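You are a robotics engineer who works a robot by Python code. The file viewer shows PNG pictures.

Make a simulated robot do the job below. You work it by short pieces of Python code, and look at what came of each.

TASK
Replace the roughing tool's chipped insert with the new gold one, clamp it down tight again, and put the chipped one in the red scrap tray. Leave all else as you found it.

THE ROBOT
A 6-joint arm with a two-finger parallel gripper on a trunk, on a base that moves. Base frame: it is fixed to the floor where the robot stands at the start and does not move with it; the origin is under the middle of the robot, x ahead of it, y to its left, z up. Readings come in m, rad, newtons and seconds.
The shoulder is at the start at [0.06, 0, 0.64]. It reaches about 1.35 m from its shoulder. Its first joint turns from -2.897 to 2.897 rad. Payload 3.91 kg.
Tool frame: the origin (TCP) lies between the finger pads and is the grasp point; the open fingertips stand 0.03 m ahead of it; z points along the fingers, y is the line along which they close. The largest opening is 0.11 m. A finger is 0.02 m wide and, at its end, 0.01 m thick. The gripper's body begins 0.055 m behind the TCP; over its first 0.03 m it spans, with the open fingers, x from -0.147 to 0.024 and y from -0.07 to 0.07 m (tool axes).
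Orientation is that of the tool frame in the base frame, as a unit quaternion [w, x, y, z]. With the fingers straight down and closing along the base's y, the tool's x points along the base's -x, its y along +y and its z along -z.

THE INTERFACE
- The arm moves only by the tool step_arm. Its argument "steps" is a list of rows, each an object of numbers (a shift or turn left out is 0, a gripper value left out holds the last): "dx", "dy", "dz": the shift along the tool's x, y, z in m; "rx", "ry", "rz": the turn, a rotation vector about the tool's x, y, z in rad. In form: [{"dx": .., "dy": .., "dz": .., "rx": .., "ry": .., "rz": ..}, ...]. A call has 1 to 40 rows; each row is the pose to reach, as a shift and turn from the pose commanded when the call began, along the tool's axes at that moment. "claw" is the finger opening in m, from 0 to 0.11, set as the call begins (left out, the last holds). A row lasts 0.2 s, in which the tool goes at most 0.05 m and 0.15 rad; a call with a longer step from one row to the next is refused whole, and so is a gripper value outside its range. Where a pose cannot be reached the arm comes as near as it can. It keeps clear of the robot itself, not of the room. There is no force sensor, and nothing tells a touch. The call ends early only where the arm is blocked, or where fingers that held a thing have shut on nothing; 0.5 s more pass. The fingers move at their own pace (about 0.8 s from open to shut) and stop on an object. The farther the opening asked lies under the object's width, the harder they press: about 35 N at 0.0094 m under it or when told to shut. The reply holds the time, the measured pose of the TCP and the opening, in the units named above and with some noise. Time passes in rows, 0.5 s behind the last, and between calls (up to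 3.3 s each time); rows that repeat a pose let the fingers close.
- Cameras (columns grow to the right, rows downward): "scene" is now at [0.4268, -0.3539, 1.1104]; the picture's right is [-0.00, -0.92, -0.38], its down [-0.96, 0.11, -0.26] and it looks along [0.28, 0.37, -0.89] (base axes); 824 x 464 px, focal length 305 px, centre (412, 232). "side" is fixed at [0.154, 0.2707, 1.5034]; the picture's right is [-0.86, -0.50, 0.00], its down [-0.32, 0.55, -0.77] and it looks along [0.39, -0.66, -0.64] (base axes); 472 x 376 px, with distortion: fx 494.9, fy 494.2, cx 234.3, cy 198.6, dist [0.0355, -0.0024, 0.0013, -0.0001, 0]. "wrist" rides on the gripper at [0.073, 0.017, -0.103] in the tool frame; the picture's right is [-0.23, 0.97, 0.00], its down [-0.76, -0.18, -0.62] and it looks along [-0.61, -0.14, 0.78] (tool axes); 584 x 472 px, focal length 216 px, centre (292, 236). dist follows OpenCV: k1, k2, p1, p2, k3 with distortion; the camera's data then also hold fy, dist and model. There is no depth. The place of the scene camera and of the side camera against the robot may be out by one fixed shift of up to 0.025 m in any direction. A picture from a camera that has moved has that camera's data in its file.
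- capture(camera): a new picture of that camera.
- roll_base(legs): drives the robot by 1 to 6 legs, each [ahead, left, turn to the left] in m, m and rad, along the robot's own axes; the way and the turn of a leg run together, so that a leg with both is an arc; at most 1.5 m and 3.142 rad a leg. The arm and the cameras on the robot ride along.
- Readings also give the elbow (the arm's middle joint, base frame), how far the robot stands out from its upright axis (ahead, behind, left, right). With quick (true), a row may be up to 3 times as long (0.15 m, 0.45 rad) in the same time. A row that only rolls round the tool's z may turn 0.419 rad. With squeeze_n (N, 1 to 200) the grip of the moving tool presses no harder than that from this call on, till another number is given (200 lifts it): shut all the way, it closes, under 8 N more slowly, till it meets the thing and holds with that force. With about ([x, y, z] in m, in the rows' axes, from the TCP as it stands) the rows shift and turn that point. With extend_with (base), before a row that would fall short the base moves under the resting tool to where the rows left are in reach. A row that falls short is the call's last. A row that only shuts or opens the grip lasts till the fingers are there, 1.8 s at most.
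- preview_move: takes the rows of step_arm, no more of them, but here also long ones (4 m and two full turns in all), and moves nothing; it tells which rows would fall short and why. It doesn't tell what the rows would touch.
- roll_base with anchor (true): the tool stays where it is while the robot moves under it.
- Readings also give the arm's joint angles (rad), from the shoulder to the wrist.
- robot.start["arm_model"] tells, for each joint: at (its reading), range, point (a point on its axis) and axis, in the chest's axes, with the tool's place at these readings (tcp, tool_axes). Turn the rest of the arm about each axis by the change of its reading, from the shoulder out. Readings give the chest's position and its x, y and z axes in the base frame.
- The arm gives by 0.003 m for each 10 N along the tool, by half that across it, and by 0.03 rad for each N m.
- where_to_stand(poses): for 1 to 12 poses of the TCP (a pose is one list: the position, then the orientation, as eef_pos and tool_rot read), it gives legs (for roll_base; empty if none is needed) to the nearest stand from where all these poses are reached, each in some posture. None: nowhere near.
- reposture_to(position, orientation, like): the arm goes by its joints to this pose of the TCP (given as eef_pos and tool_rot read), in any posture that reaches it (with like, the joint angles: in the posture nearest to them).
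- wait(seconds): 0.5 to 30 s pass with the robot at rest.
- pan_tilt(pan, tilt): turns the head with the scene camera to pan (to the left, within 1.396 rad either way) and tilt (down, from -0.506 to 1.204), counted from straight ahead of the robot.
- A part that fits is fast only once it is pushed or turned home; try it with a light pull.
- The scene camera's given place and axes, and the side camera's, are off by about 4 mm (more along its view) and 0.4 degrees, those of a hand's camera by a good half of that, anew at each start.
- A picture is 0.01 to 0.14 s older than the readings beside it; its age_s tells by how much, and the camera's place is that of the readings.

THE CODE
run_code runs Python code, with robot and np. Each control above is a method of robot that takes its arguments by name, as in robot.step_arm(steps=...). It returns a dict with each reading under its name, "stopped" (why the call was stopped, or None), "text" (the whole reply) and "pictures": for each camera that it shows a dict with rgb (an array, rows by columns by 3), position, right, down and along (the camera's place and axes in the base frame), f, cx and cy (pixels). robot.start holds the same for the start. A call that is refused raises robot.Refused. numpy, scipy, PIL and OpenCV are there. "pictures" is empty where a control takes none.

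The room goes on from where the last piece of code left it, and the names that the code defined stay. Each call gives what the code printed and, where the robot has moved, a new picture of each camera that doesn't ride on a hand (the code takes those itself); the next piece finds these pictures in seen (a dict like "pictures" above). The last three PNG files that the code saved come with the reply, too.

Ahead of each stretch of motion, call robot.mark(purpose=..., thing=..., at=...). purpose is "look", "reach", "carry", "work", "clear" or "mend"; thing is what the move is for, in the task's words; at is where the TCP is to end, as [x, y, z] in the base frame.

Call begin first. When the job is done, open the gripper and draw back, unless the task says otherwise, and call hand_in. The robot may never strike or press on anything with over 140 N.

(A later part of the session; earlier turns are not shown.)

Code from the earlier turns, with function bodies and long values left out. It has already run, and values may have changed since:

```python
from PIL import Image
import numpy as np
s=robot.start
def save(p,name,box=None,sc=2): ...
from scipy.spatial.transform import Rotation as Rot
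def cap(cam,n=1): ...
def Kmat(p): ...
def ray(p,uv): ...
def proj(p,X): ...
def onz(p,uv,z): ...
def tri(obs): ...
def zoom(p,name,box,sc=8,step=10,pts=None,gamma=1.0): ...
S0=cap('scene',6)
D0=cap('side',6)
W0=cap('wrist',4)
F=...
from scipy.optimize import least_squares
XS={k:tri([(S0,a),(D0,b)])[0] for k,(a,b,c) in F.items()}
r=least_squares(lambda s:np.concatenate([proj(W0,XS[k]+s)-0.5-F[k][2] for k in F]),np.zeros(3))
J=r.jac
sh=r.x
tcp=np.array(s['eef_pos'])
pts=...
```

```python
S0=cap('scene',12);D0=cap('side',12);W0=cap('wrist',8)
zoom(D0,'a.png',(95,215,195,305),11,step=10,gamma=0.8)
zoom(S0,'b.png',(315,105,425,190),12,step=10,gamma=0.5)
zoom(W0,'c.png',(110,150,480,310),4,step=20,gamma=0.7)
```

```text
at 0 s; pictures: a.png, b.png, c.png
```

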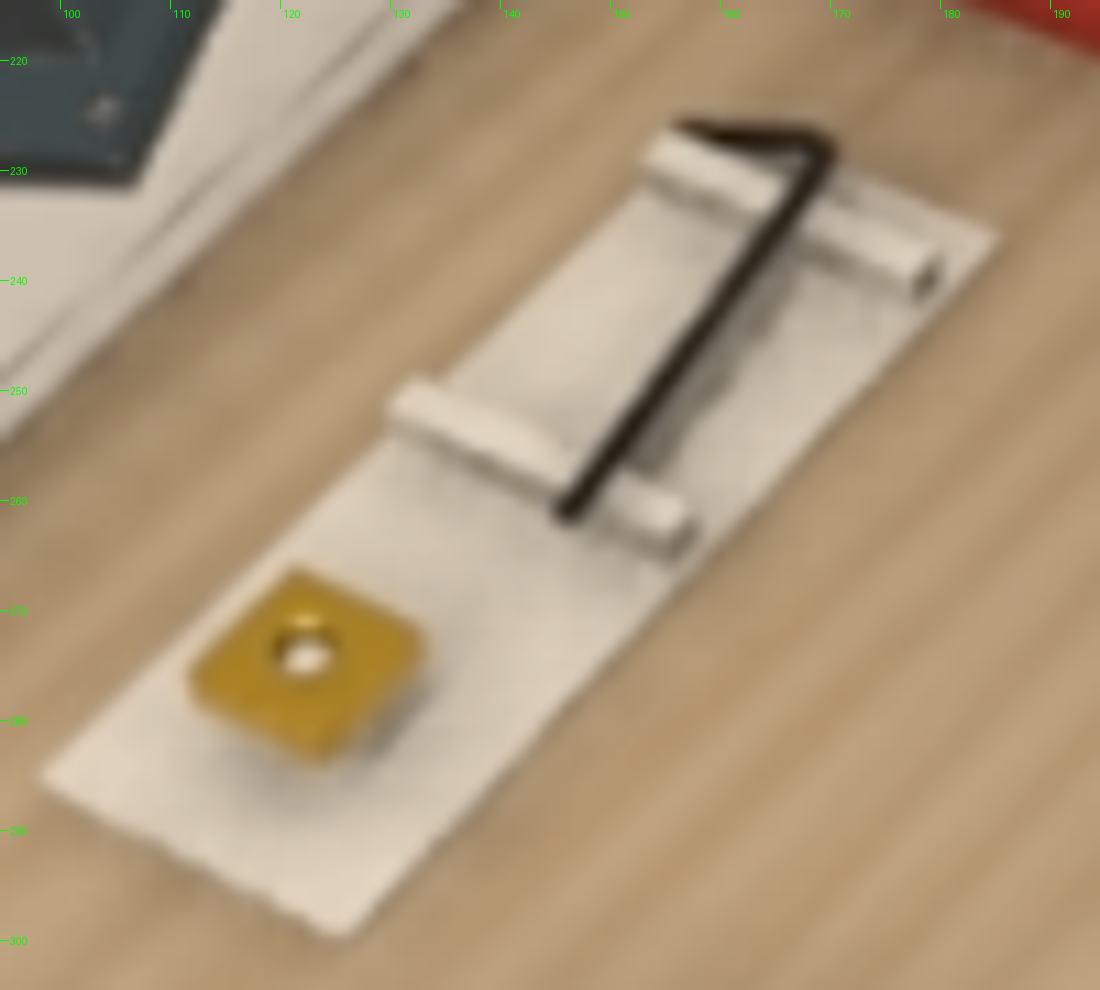

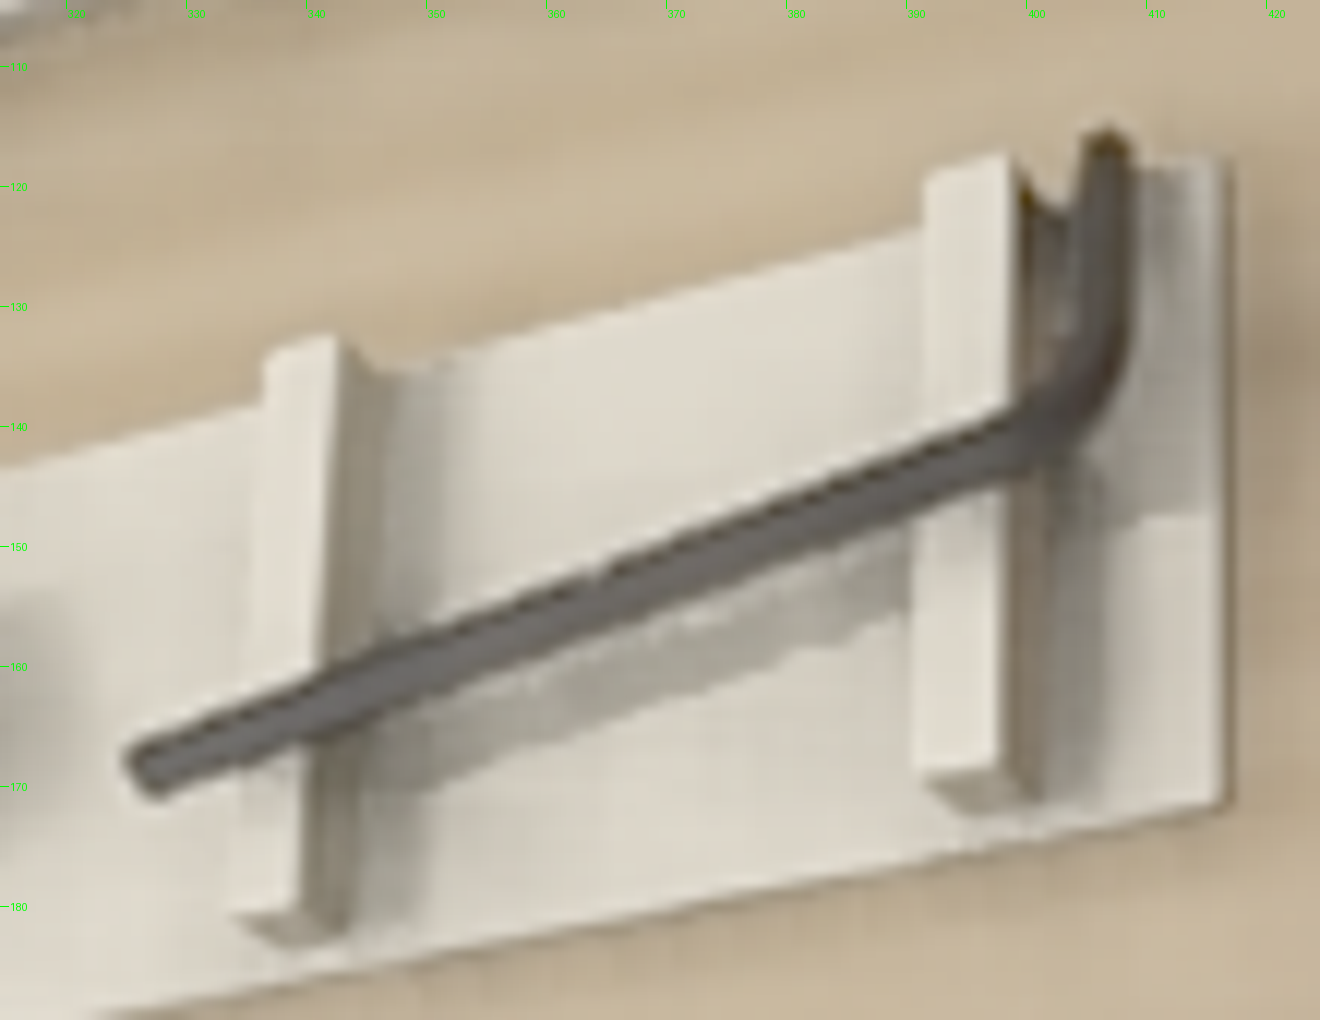

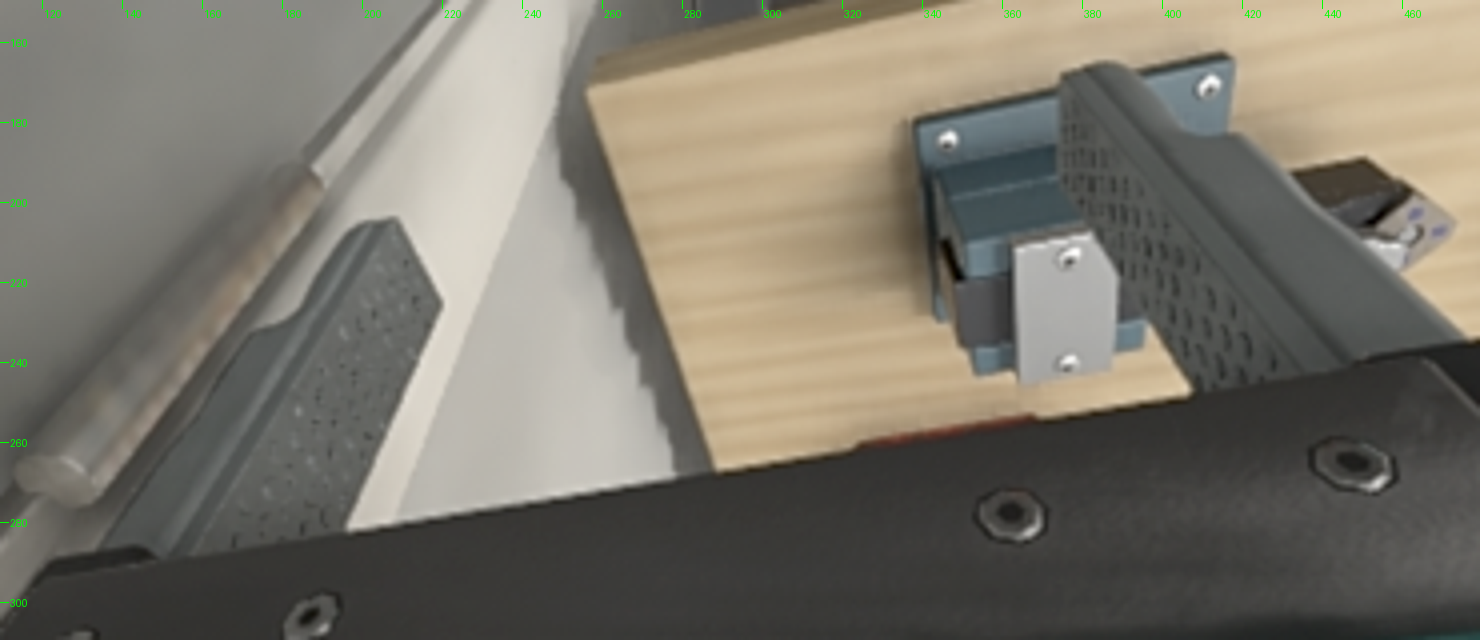

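```python
def q2R(q): return Rot.from_quat([q[1],q[2],q[3],q[0]]).as_matrix()
def R2q(R):
    q=Rot.from_matrix(R).as_quat(); return [q[3],q[0],q[1],q[2]]
R0=q2R(s['tool_rot']);P0=np.array(s['eef_pos'])
def intool(p,P,R):
    q=dict(p);q['position']=R.T@(p['position']-P)
    for k in('right','down','along'):q[k]=R.T@p[k]
    return q
Wt=intool(W0,P0,R0);print({k:Wt[k] for k in('position','right','down','along')})
def onplane(p,uv,n,c):
    o,d=ray(p,uv);n=np.array(n,float);return o+d*(c-o@n)/(d@n)
for uv in [(208.5,204),(200,205),(196,209),(184,228),(172,232),(162,247),(374,168),(383,164.5),(391,166),(404,182),(419,183),(436,200),(474,234)]:
    print(uv,onplane(Wt,np.array(uv)+0.5,(1,0,0),0.01))
for uv in [(219.5,225),(374,194)]:
    print(uv,onplane(Wt,np.array(uv)+0.5,(1,0,0),-0.01))
for k,(a,b) in {'rail1 near top +y':((333.8,180.7),(155.3,263)),'rail1 far top -y':((342.5,132.3),(132.5,248.7)),'rail2 near top -y':((397.8,168.2),(180,236.8)),'rail2 far top +y':((391.5,119.3),(153,228.5)),'keyend':((326.2,169),(145.8,261.3)),'bend':((405.5,139.3),(170.3,226.5)),'tip':((406.7,116.3),(156,226.8)),'board bl':((244,131),(37.5,307)),'board br':((604,5),(184.5,168)),'tray1':((454.5,78),(171,199)),'tray2':((583,40),(198,173.5)),'tray3':((598.5,125),(230,184)),'tray4':((457.5,156),(203,213.5))}.items():
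    X,e=tri([(S0,a),(D0,b)]);print(k,X+sh,e)
bl=tri([(S0,(604,5)),(D0,(184.5,168))])[0]
print('board top',onplane(D0,(111,37.5),(0,1,0),bl[1])+sh)
print('table corner',onz(D0,(343,210),0.860)+sh)
```

```text
{'position': array([ 0.0732,  0.0165, -0.1018]), 'right': array([-0.2283,  0.9736,  0.0025]), 'down': array([-0.7619, -0.1771, -0.623 ]), 'along': array([-0.606 , -0.1442,  0.7822])}
(208.5, 204) [ 0.01   -0.0599  0.0336]
(200, 205) [ 0.01   -0.0671  0.0349]
(196, 209) [ 0.01   -0.0684  0.0299]
(184, 228) [ 0.01   -0.0679  0.0071]
(172, 232) [ 0.01   -0.0754  0.0051]
(162, 247) [ 0.01   -0.0749 -0.0091]
(374, 168) [0.01   0.0559 0.034 ]
(383, 164.5) [0.01   0.0622 0.0363]
(391, 166) [0.01   0.0656 0.0316]
(404, 182) [0.01   0.0645 0.0087]
(419, 183) [0.01   0.0704 0.0046]
(436, 200) [ 0.01    0.07   -0.0134]
(474, 234) [ 0.01    0.0707 -0.039 ]
(219.5, 225) [-0.01   -0.0611  0.0352]
(374, 194) [-0.01    0.0564  0.0356]
rail1 near top +y [ 0.5586 -0.1547  0.8589] [0.0013, 0.0013]
rail1 far top -y [ 0.6144 -0.1619  0.8596] [0.0015, 0.0015]
rail2 near top -y [ 0.5584 -0.2288  0.8592] [0.0009, 0.0009]
rail2 far top +y [ 0.6142 -0.2214  0.8601] [0.0013, 0.0013]
keyend [ 0.5721 -0.1468  0.8631] [0.001, 0.001]
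bend [ 0.5859 -0.2384  0.8636] [0.0002, 0.0002]
tip [ 0.6189 -0.2348  0.852 ] [0.0018, 0.0018]
board bl [0.6676 0.0088 0.8508] [0.0005, 0.0005]
board br [ 0.681  -0.42    0.8493] [0.0017, 0.0017]
tray1 [ 0.6232 -0.2922  0.878 ] [0.0025, 0.0025]
tray2 [ 0.6282 -0.3941  0.872 ] [0.0027, 0.0027]
tray3 [ 0.5505 -0.3935  0.874 ] [0.0021, 0.0021]
tray4 [ 0.5488 -0.2908  0.8736] [0.002, 0.002]
board top [ 0.8339 -0.42    1.1089]
table corner [ 0.33   -0.4609  0.8482]
at 0 s; pictures: none, as the robot has not moved
```

```python
AM=s['arm_model'];CH=np.array(s['chest position']);CA=np.array(s['chest axes']).T
JI=[0,1,3,4,5,6];LO=np.array([AM['range'][i][0] for i in JI]);HI=np.array([AM['range'][i][1] for i in JI])
def fk(q,allp=False):
    R=np.eye(3);t=np.zeros(3);pts=[]
    for qi,i in zip(q,JI):
        a=np.array(AM['axis'][i]);a=a/np.linalg.norm(a);p=np.array(AM['point'][i])
        pts.append(CH+CA@(R@p+t))
        Ri=Rot.from_rotvec(a*(qi-AM['at'][i])).as_matrix()
        t=t+R@(p-Ri@p);R=R@Ri
    P=CH+CA@(R@np.array(AM['tcp'])+t);Rt=CA@R@np.array(AM['tool_axes']).T
    return (P,Rt,pts) if allp else (P,Rt)
def ik(P,R,q0):
    f=lambda q:np.concatenate([fk(q)[0]-P,0.3*Rot.from_matrix(fk(q)[1]@R.T).as_rotvec()])
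    r=least_squares(f,q0);return r.x,bool(np.all(r.x>LO)&np.all(r.x<HI)&(r.cost<1e-8))
def Rz(a): return Rot.from_rotvec([0,0,a]).as_matrix()
def Rv(v): return Rot.from_rotvec(v).as_matrix()
rad=np.deg2rad;deg=np.rad2deg
def Rtool(az,tilt=0):
    # tool x at azimuth az (deg); tilt (deg) about tool x, + turns z toward -y(tool)
    x=np.array([np.cos(rad(az)),np.sin(rad(az)),0]);z=np.array([0,0,-1.]);y=np.cross(z,x)
    return np.column_stack([x,y,z])@Rv([rad(tilt),0,0])
q0=np.array(s['joint angles'])[JI]
def chain(poses,q,n=12,show=True):
    P,R=fk(q)
    for P1,R1 in poses:
        rv=Rot.from_matrix(R1@R.T).as_rotvec();oks=True
        for t in np.linspace(0,1,n+1)[1:]:
            q,ok=ik(P+(P1-P)*t,Rv(rv*t)@R,q);oks&=ok
        P,R=P1,R1
        if show: print(P1,'z',R1[:,2],'q',q.round(2),oks,'wrist',fk(q,True)[2][4].round(2))
    return q
SC=np.array([0.419,-0.209,0.936])
for flip in(0,1):
    print('flip',flip)
    sg=1 if flip==0 else -1
    poses=[(np.array([0.575,-0.19,0.885]),Rtool(98.5+180*flip,-10*sg))]
    for az in range(150,331,30):
        R=Rtool(az+180*flip,60*sg);u=np.array([np.cos(rad(az)),np.sin(rad(az)),0])
        poses.append((SC+[0,0,0.03]+0.045*u-0.022*R[:,2],R))
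    chain(poses,q0)
```

```text
flip 0
[ 0.575 -0.19   0.885] z [ 0.1717  0.0257 -0.9848] q [ 0.39 -0.1   2.03  0.1   1.06  0.99] True wrist [ 0.54 -0.2   1.09]
[ 0.3896 -0.17    0.977 ] z [-0.433 -0.75  -0.5  ] q [ 0.04 -0.27  2.19 -0.9   1.78  0.56] True wrist [ 0.48 -0.02  1.08]
[ 0.374  -0.1899  0.977 ] z [-0.    -0.866 -0.5  ] q [ 0.04 -0.46  2.32 -1.07  1.4   0.23] True wrist [ 0.37 -0.01  1.08]
[ 0.3705 -0.215   0.977 ] z [ 0.433 -0.75  -0.5  ] q [ 0.27 -0.64  2.41 -1.03  0.79 -0.25] True wrist [ 0.28 -0.06  1.08]
[ 0.38   -0.2384  0.977 ] z [ 0.75  -0.433 -0.5  ] q [ 0.73 -0.65  2.42  0.5   0.38 -2.14] True wrist [ 0.23 -0.15  1.08]
[ 0.3999 -0.254   0.977 ] z [ 0.866 -0.    -0.5  ] q [ 1.   -0.49  2.34  1.12  0.94 -3.11] False wrist [ 0.22 -0.25  1.08]
[ 0.425  -0.2575  0.977 ] z [ 0.75   0.433 -0.5  ] q [ 1.02 -0.29  2.21  1.08  1.38 -3.43] False wrist [ 0.27 -0.35  1.08]
[ 0.4484 -0.248   0.977 ] z [ 0.433  0.75  -0.5  ] q [ 0.93 -0.12  2.06  0.93  1.71 -3.67] False wrist [ 0.36 -0.4   1.08]
flip 1
[ 0.575 -0.19   0.885] z [ 0.1717  0.0257 -0.9848] q [ 0.39 -0.1   2.03  0.1   1.06 -2.15] True wrist [ 0.54 -0.2   1.09]
[ 0.3896 -0.17    0.977 ] z [-0.433 -0.75  -0.5  ] q [ 0.04 -0.27  2.19 -0.9   1.78 -2.58] True wrist [ 0.48 -0.02  1.08]
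[ 0.374  -0.1899  0.977 ] z [-0.    -0.866 -0.5  ] q [ 0.04 -0.46  2.32 -1.07  1.4  -2.91] True wrist [ 0.37 -0.01  1.08]
[ 0.3705 -0.215   0.977 ] z [ 0.433 -0.75  -0.5  ] q [ 0.27 -0.64  2.41 -1.03  0.79 -3.39] False wrist [ 0.28 -0.06  1.08]
[ 0.38   -0.2384  0.977 ] z [ 0.75  -0.433 -0.5  ] q [ 0.73 -0.65  2.42  0.5   0.38 -5.29] False wrist [ 0.23 -0.15  1.08]
[ 0.3999 -0.254   0.977 ] z [ 0.866 -0.    -0.5  ] q [ 1.   -0.49  2.34  1.12  0.94 -6.26] False wrist [ 0.22 -0.25  1.08]
[ 0.425  -0.2575  0.977 ] z [ 0.75   0.433 -0.5  ] q [ 1.02 -0.29  2.21  1.08  1.38 -6.57] False wrist [ 0.27 -0.35  1.08]
[ 0.4484 -0.248   0.977 ] z [ 0.433  0.75  -0.5  ] q [ 0.93 -0.12  2.06  0.93  1.71 -6.81] False wrist [ 0.36 -0.4   1.08]
at 0 s; pictures: none, as the robot has not moved
```

```python
from scipy.spatial.transform import Slerp
CP=np.array([0.2845,-0.3940,1.0770]);CR=Rtool(180)   # commanded pose, tracked by me
LOG=[];LAST=s
def rows_of(poses):
    rows=[]
    for P,R in poses:
        d=CR.T@(P-CP);r=Rot.from_matrix(CR.T@R).as_rotvec()
        rows.append(dict(zip(('dx','dy','dz','rx','ry','rz'),map(float,np.concatenate([d,r])))))
    return rows
def path(way,v=0.03,w=0.11,ease=True):
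    way=[(CP,CR)]+[(np.array(P,float),R) for P,R in way]
    L=[max(np.linalg.norm(b[0]-a[0])/v,np.linalg.norm(Rot.from_matrix(a[1].T@b[1]).as_rotvec())/w,1e-6) for a,b in zip(way,way[1:])]
    T=np.concatenate([[0],np.cumsum(L)]);n=max(1,int(np.ceil(T[-1]*(1.3 if ease else 1))))
    t=np.linspace(0,1,n+1)[1:]
    if ease: t=0.4*t+0.6*(3*t**2-2*t**3)
    t=np.clip(t*T[-1],0,T[-1])
    sl=Slerp(T,Rot.from_matrix([R for _,R in way]));Ps=np.array([P for P,_ in way])
    return [(np.array([np.interp(x,T,Ps[:,k]) for k in range(3)]),sl(x).as_matrix()) for x in t]
def note_state(r,quiet=False):
    global LAST
    LAST=r;w=robot.capture(camera='wrist')['pictures']['wrist']
    e=dict(CP=CP.copy(),CR=CR.copy(),P=np.array(r['eef_pos']),R=q2R(r['tool_rot']),width=r['width'],q=np.array(r['joint angles'])[JI],wp=np.array(w['position']),wR=np.column_stack([w['right'],w['down'],w['along']]),t=r['time_s'])
    LOG.append(e)
    if not quiet: print('t',r['time_s'],'stopped',r['stopped'],'P',e['P'],'err mm',((e['P']-CP)*1e3).round(1),'rot mrad',(Rot.from_matrix(e['R']@CR.T).as_rotvec()*1e3).round(1),'w',r['width'],'q',e['q'])
    return e
def send(poses,quiet=False,**kw):
    global CP,CR
    r=robot.step_arm(steps=rows_of(poses),**kw)
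    CP,CR=poses[-1][0].copy(),poses[-1][1].copy()
    if r['stopped']: print('STOPPED',r['text'])
    note_state(r,quiet);return r
def go(way,v=0.03,w=0.11,**kw): return send(path(way,v,w),**kw)
note_state(s)
robot.mark(purpose='reach',thing='hex key',at=[0.575,-0.19,0.885])
r=go([((0.47,-0.23,1.06),Rtool(98.5,-10))],claw=0.05)
print(r['text'])
S1=cap('scene',8);W1=cap('wrist',6);D1=cap('side',6)
print({k:v for k,v in intool(S1,CP,CR).items() if k!='rgb'})
print({k:v for k,v in intool(W1,CP,CR).items() if k!='rgb'})
save(S1,'a.png',sc=2);save(W1,'b.png',sc=2)
```

```text
t 0.0 stopped None P [ 0.2847 -0.3937  1.0777] err mm [0.2 0.3 0.7] rot mrad [ 2. -0.  2.] w 0.1099 q [ 1.052 -0.237  1.789  0.     1.588 -1.052]
t 4.8 stopped None P [ 0.4701 -0.2288  1.0613] err mm [0.1 1.2 1.3] rot mrad [ 3.8 -1.2  4. ] w 0.0502 q [ 0.56  -0.26   1.843  0.119  1.426  0.85 ]
time_s: 4.8
eef_pos: [0.4701, -0.2288, 1.0613]
tool_rot: [0.056, 0.649, 0.756, 0.068]
width: 0.0502
joint angles: [0.56, -0.26, 0.0, 1.843, 0.119, 1.426, 0.85]
elbow: [-0.0348, 0.0562, 1.2227]
joints allow a turn about the tool's z of: [2.094, -3.84]
robot x, y, heading: [0.002, 0.0045, -0.001]
stands out: [0.536, 0.305, 0.305, 0.377]
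chest position: [0.0614, -0.0012, 0.6398]
chest axes: [[1.0, 0.0, -0.0016], [0.0, 1.0, 0.0004], [0.0016, -0.0004, 1.0]]
head pan, tilt: [0.389, -0.283]
{'position': array([-0.1394,  0.0405, -0.0341]), 'right': array([-0.0018, -0.9246,  0.3809]), 'down': array([0.9615, 0.1031, 0.2548]), 'along': array([-0.2748,  0.3667,  0.8888]), 'f': 304.6, 'cx': 412.0, 'cy': 232.0, 'age_s': 0.033}
{'position': array([ 0.0744,  0.016 , -0.1036]), 'right': array([-0.2235,  0.9747, -0.001 ]), 'down': array([-0.7633, -0.1758, -0.6216]), 'along': array([-0.6061, -0.1381,  0.7833]), 'f': 215.9, 'cx': 292.0, 'cy': 236.0, 'age_s': 0.026}
at 5 s; pictures: scene, side, a.png, b.png
```

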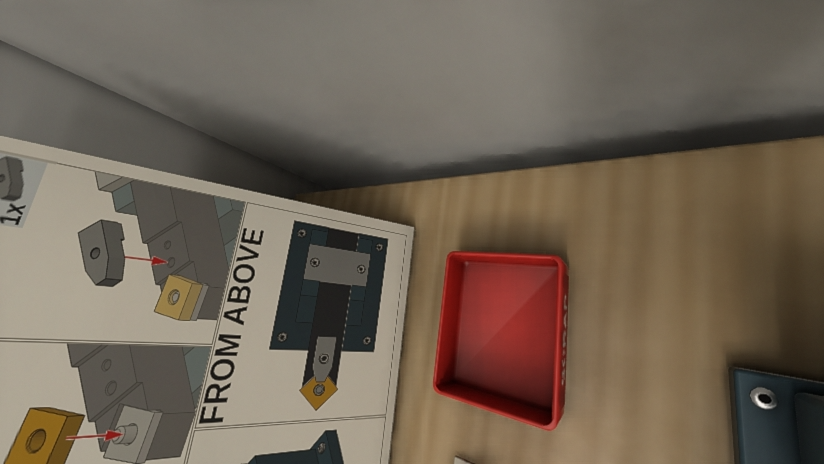

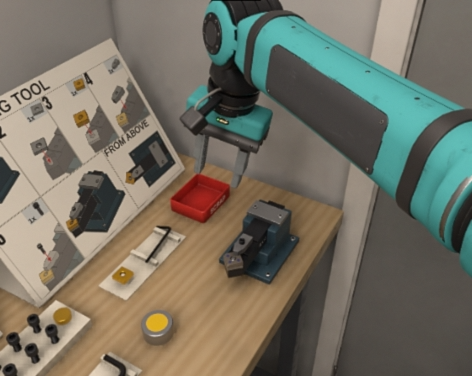

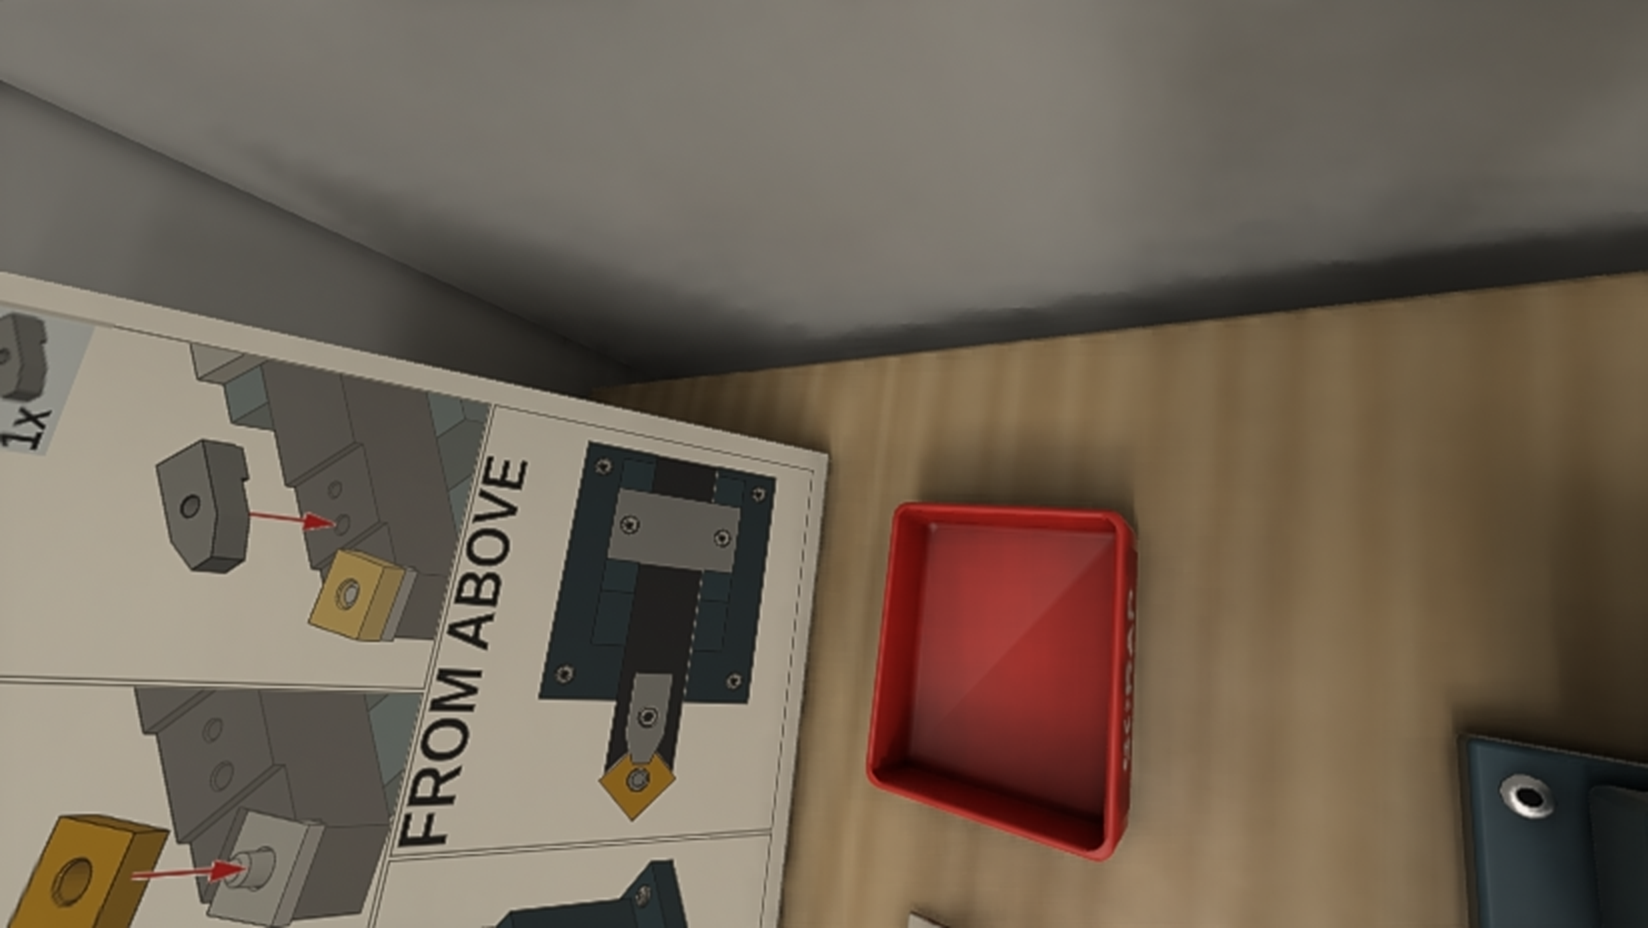

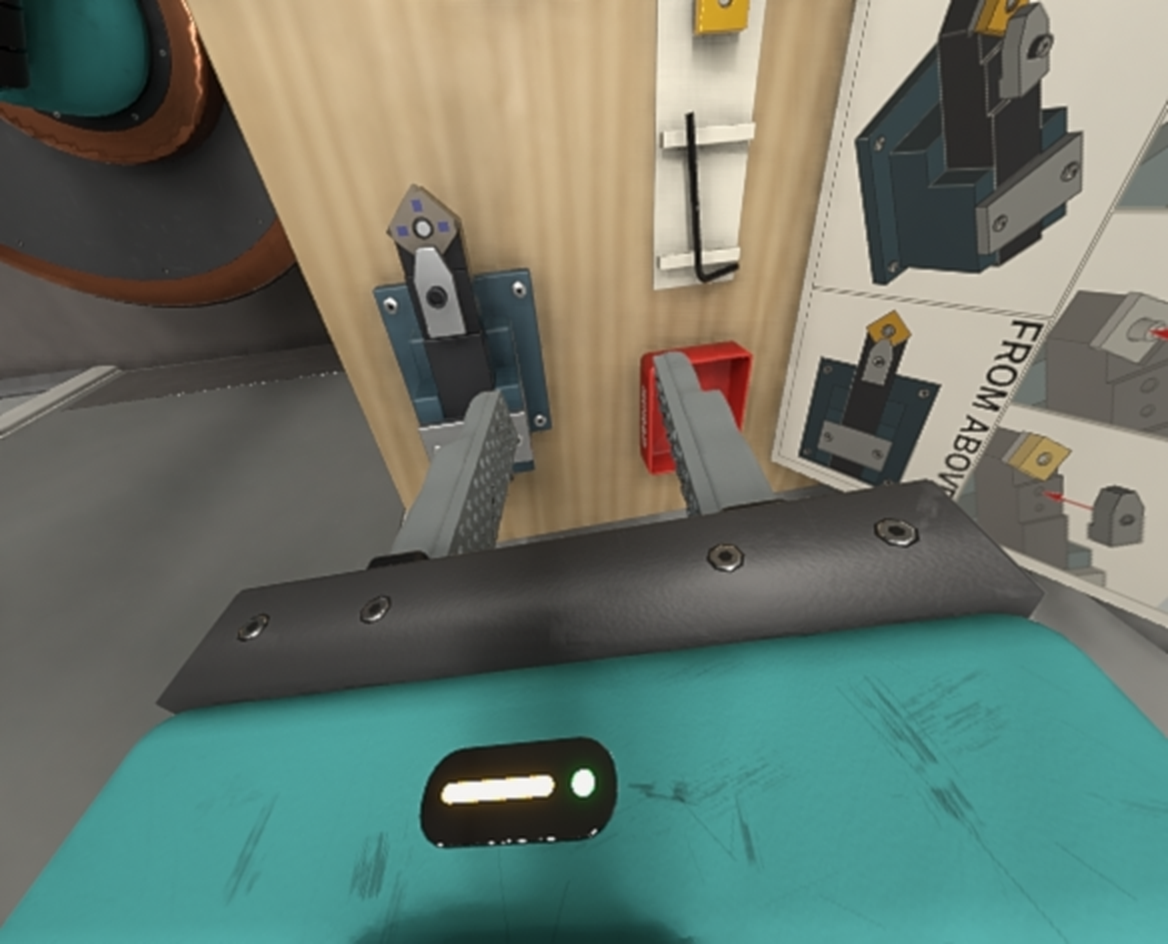

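```python
zoom(S1,'a.png',(0,150,230,464),4,step=20,gamma=0.7)
Image.open('a.png').rotate(-90,expand=True).save('a.png')
robot.mark(purpose='look',thing='hex key',at=[float(x) for x in CP])
r=robot.pan_tilt(pan=0.0,tilt=0.8);note_state(r);print(r['text'])
S2=cap('scene',8);W2=cap('wrist',6)
print({k:v for k,v in intool(S2,CP,CR).items() if k!='rgb'})
print({k:v for k,v in intool(W2,CP,CR).items() if k!='rgb'})
save(S2,'b.png',sc=2)
```

```text
t 6.3 stopped None P [ 0.4701 -0.2288  1.0612] err mm [0.1 1.2 1.2] rot mrad [5.1 0.3 4.1] w 0.0502 q [ 0.56  -0.26   1.843  0.119  1.428  0.85 ]
time_s: 6.3
eef_pos: [0.4701, -0.2288, 1.0612]
tool_rot: [0.055, 0.649, 0.756, 0.068]
width: 0.0502
joint angles: [0.56, -0.26, 0.0, 1.843, 0.119, 1.428, 0.85]
elbow: [-0.0348, 0.0562, 1.2227]
robot x, y, heading: [0.002, 0.0045, -0.001]
stands out: [0.519, 0.305, 0.305, 0.344]
chest position: [0.0614, -0.0012, 0.6398]
chest axes: [[1.0, 0.0, -0.0016], [0.0, 1.0, 0.0004], [0.0016, -0.0004, 1.0]]
head pan, tilt: [0.094, 0.538]
cut short: leg 1
{'position': array([-0.0449,  0.0113, -0.0189]), 'right': array([-0.0031, -0.9954,  0.0957]), 'down': array([ 0.8569, -0.0519, -0.5127]), 'along': array([0.5154, 0.0804, 0.8531]), 'f': 304.6, 'cx': 412.0, 'cy': 232.0, 'age_s': 0.048}
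{'position': array([ 0.0744,  0.0161, -0.1035]), 'right': array([-0.2234,  0.9748, -0.0007]), 'down': array([-0.7634, -0.1756, -0.6215]), 'along': array([-0.6059, -0.1383,  0.7833]), 'f': 215.9, 'cx': 292.0, 'cy': 236.0, 'age_s': 0.041}
at 6 s; pictures: scene, side, a.png, b.png
```

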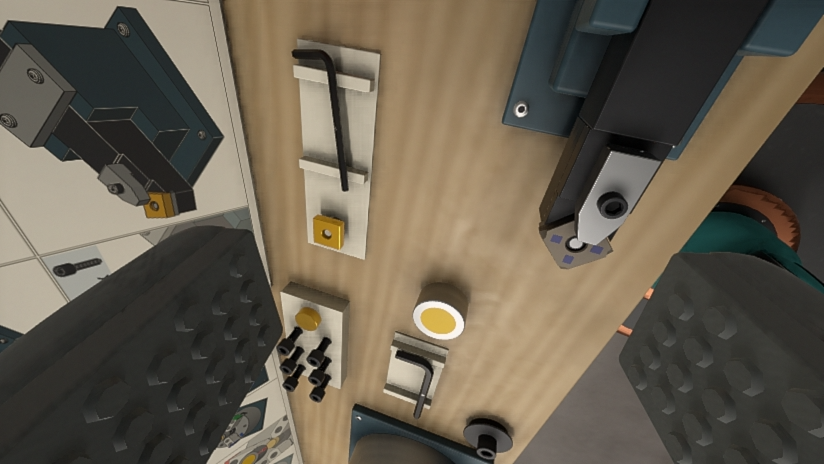

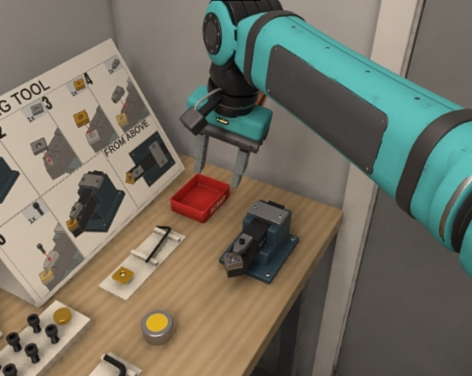

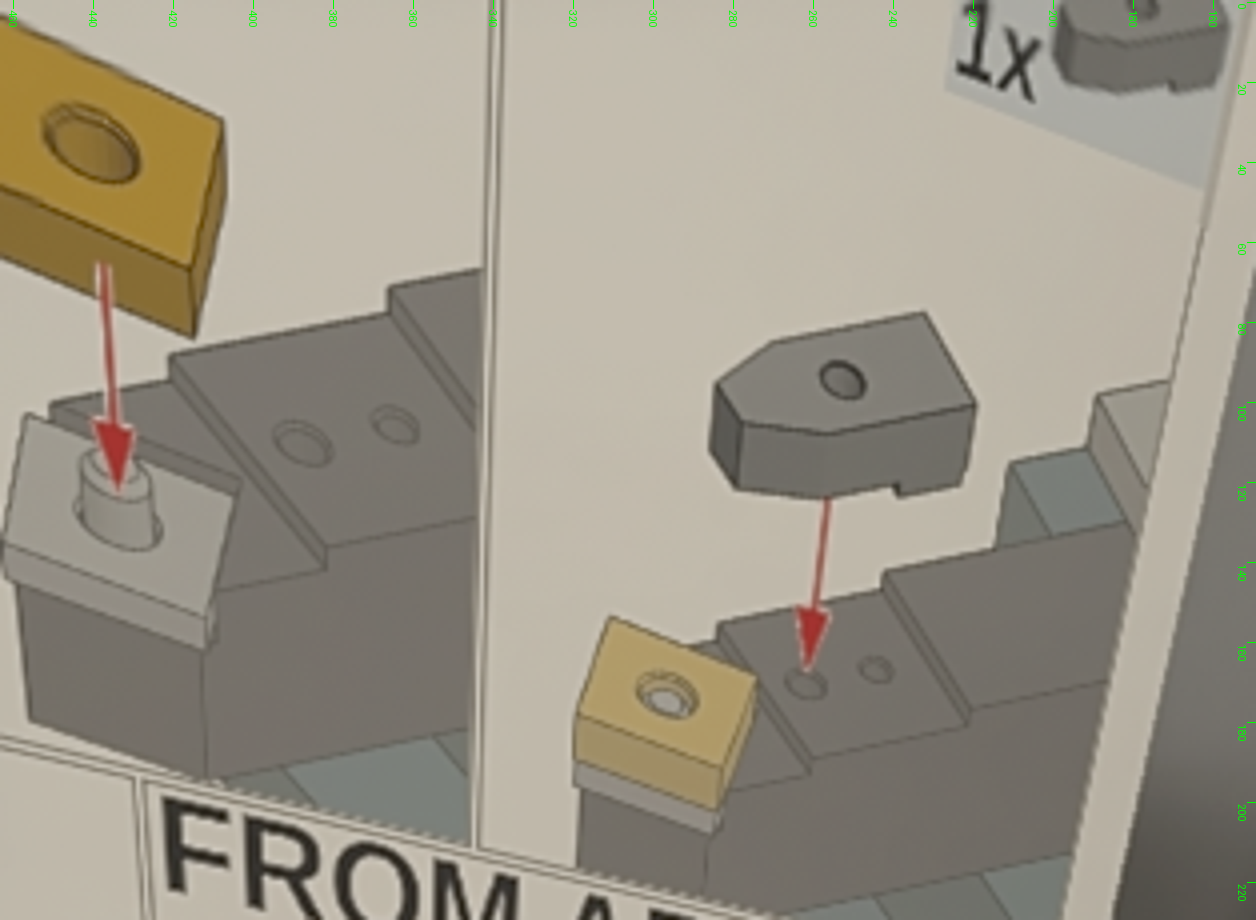

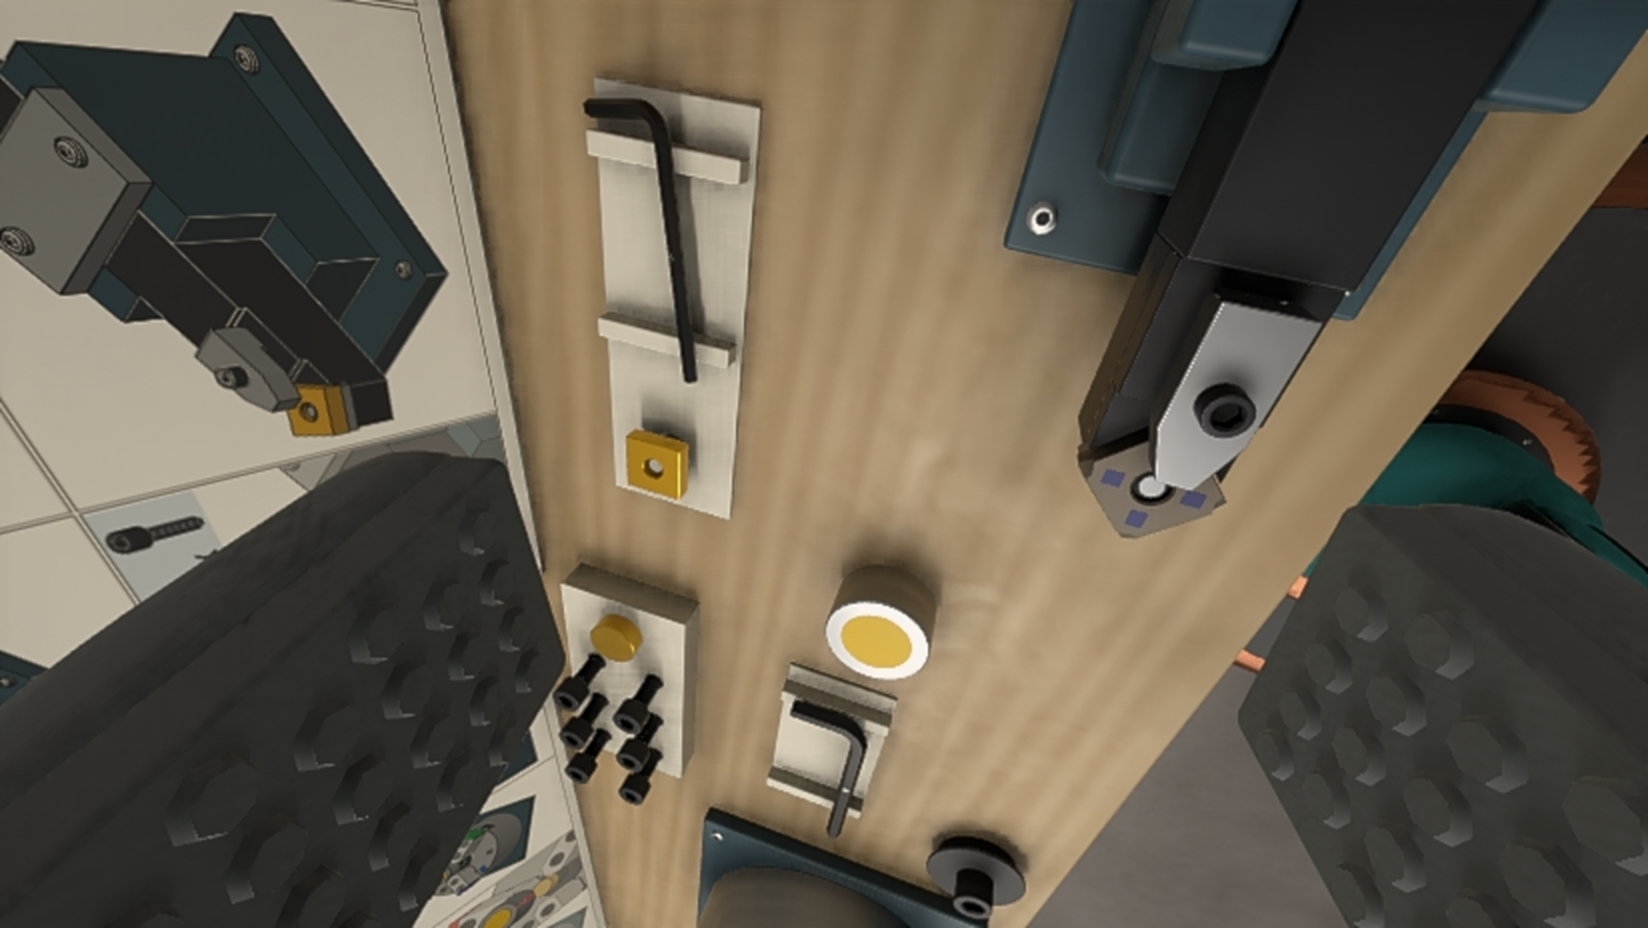

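```python
zoom(S2,'a.png',(530,135,680,275),8,step=10,gamma=0.5)
zoom(S2,'b.png',(280,30,390,265),5,step=10,gamma=0.7)
zoom(W2,'c.png',(180,0,390,220),6,step=10,gamma=0.8)
```

```text
at 6 s; pictures: a.png, b.png, c.png
```

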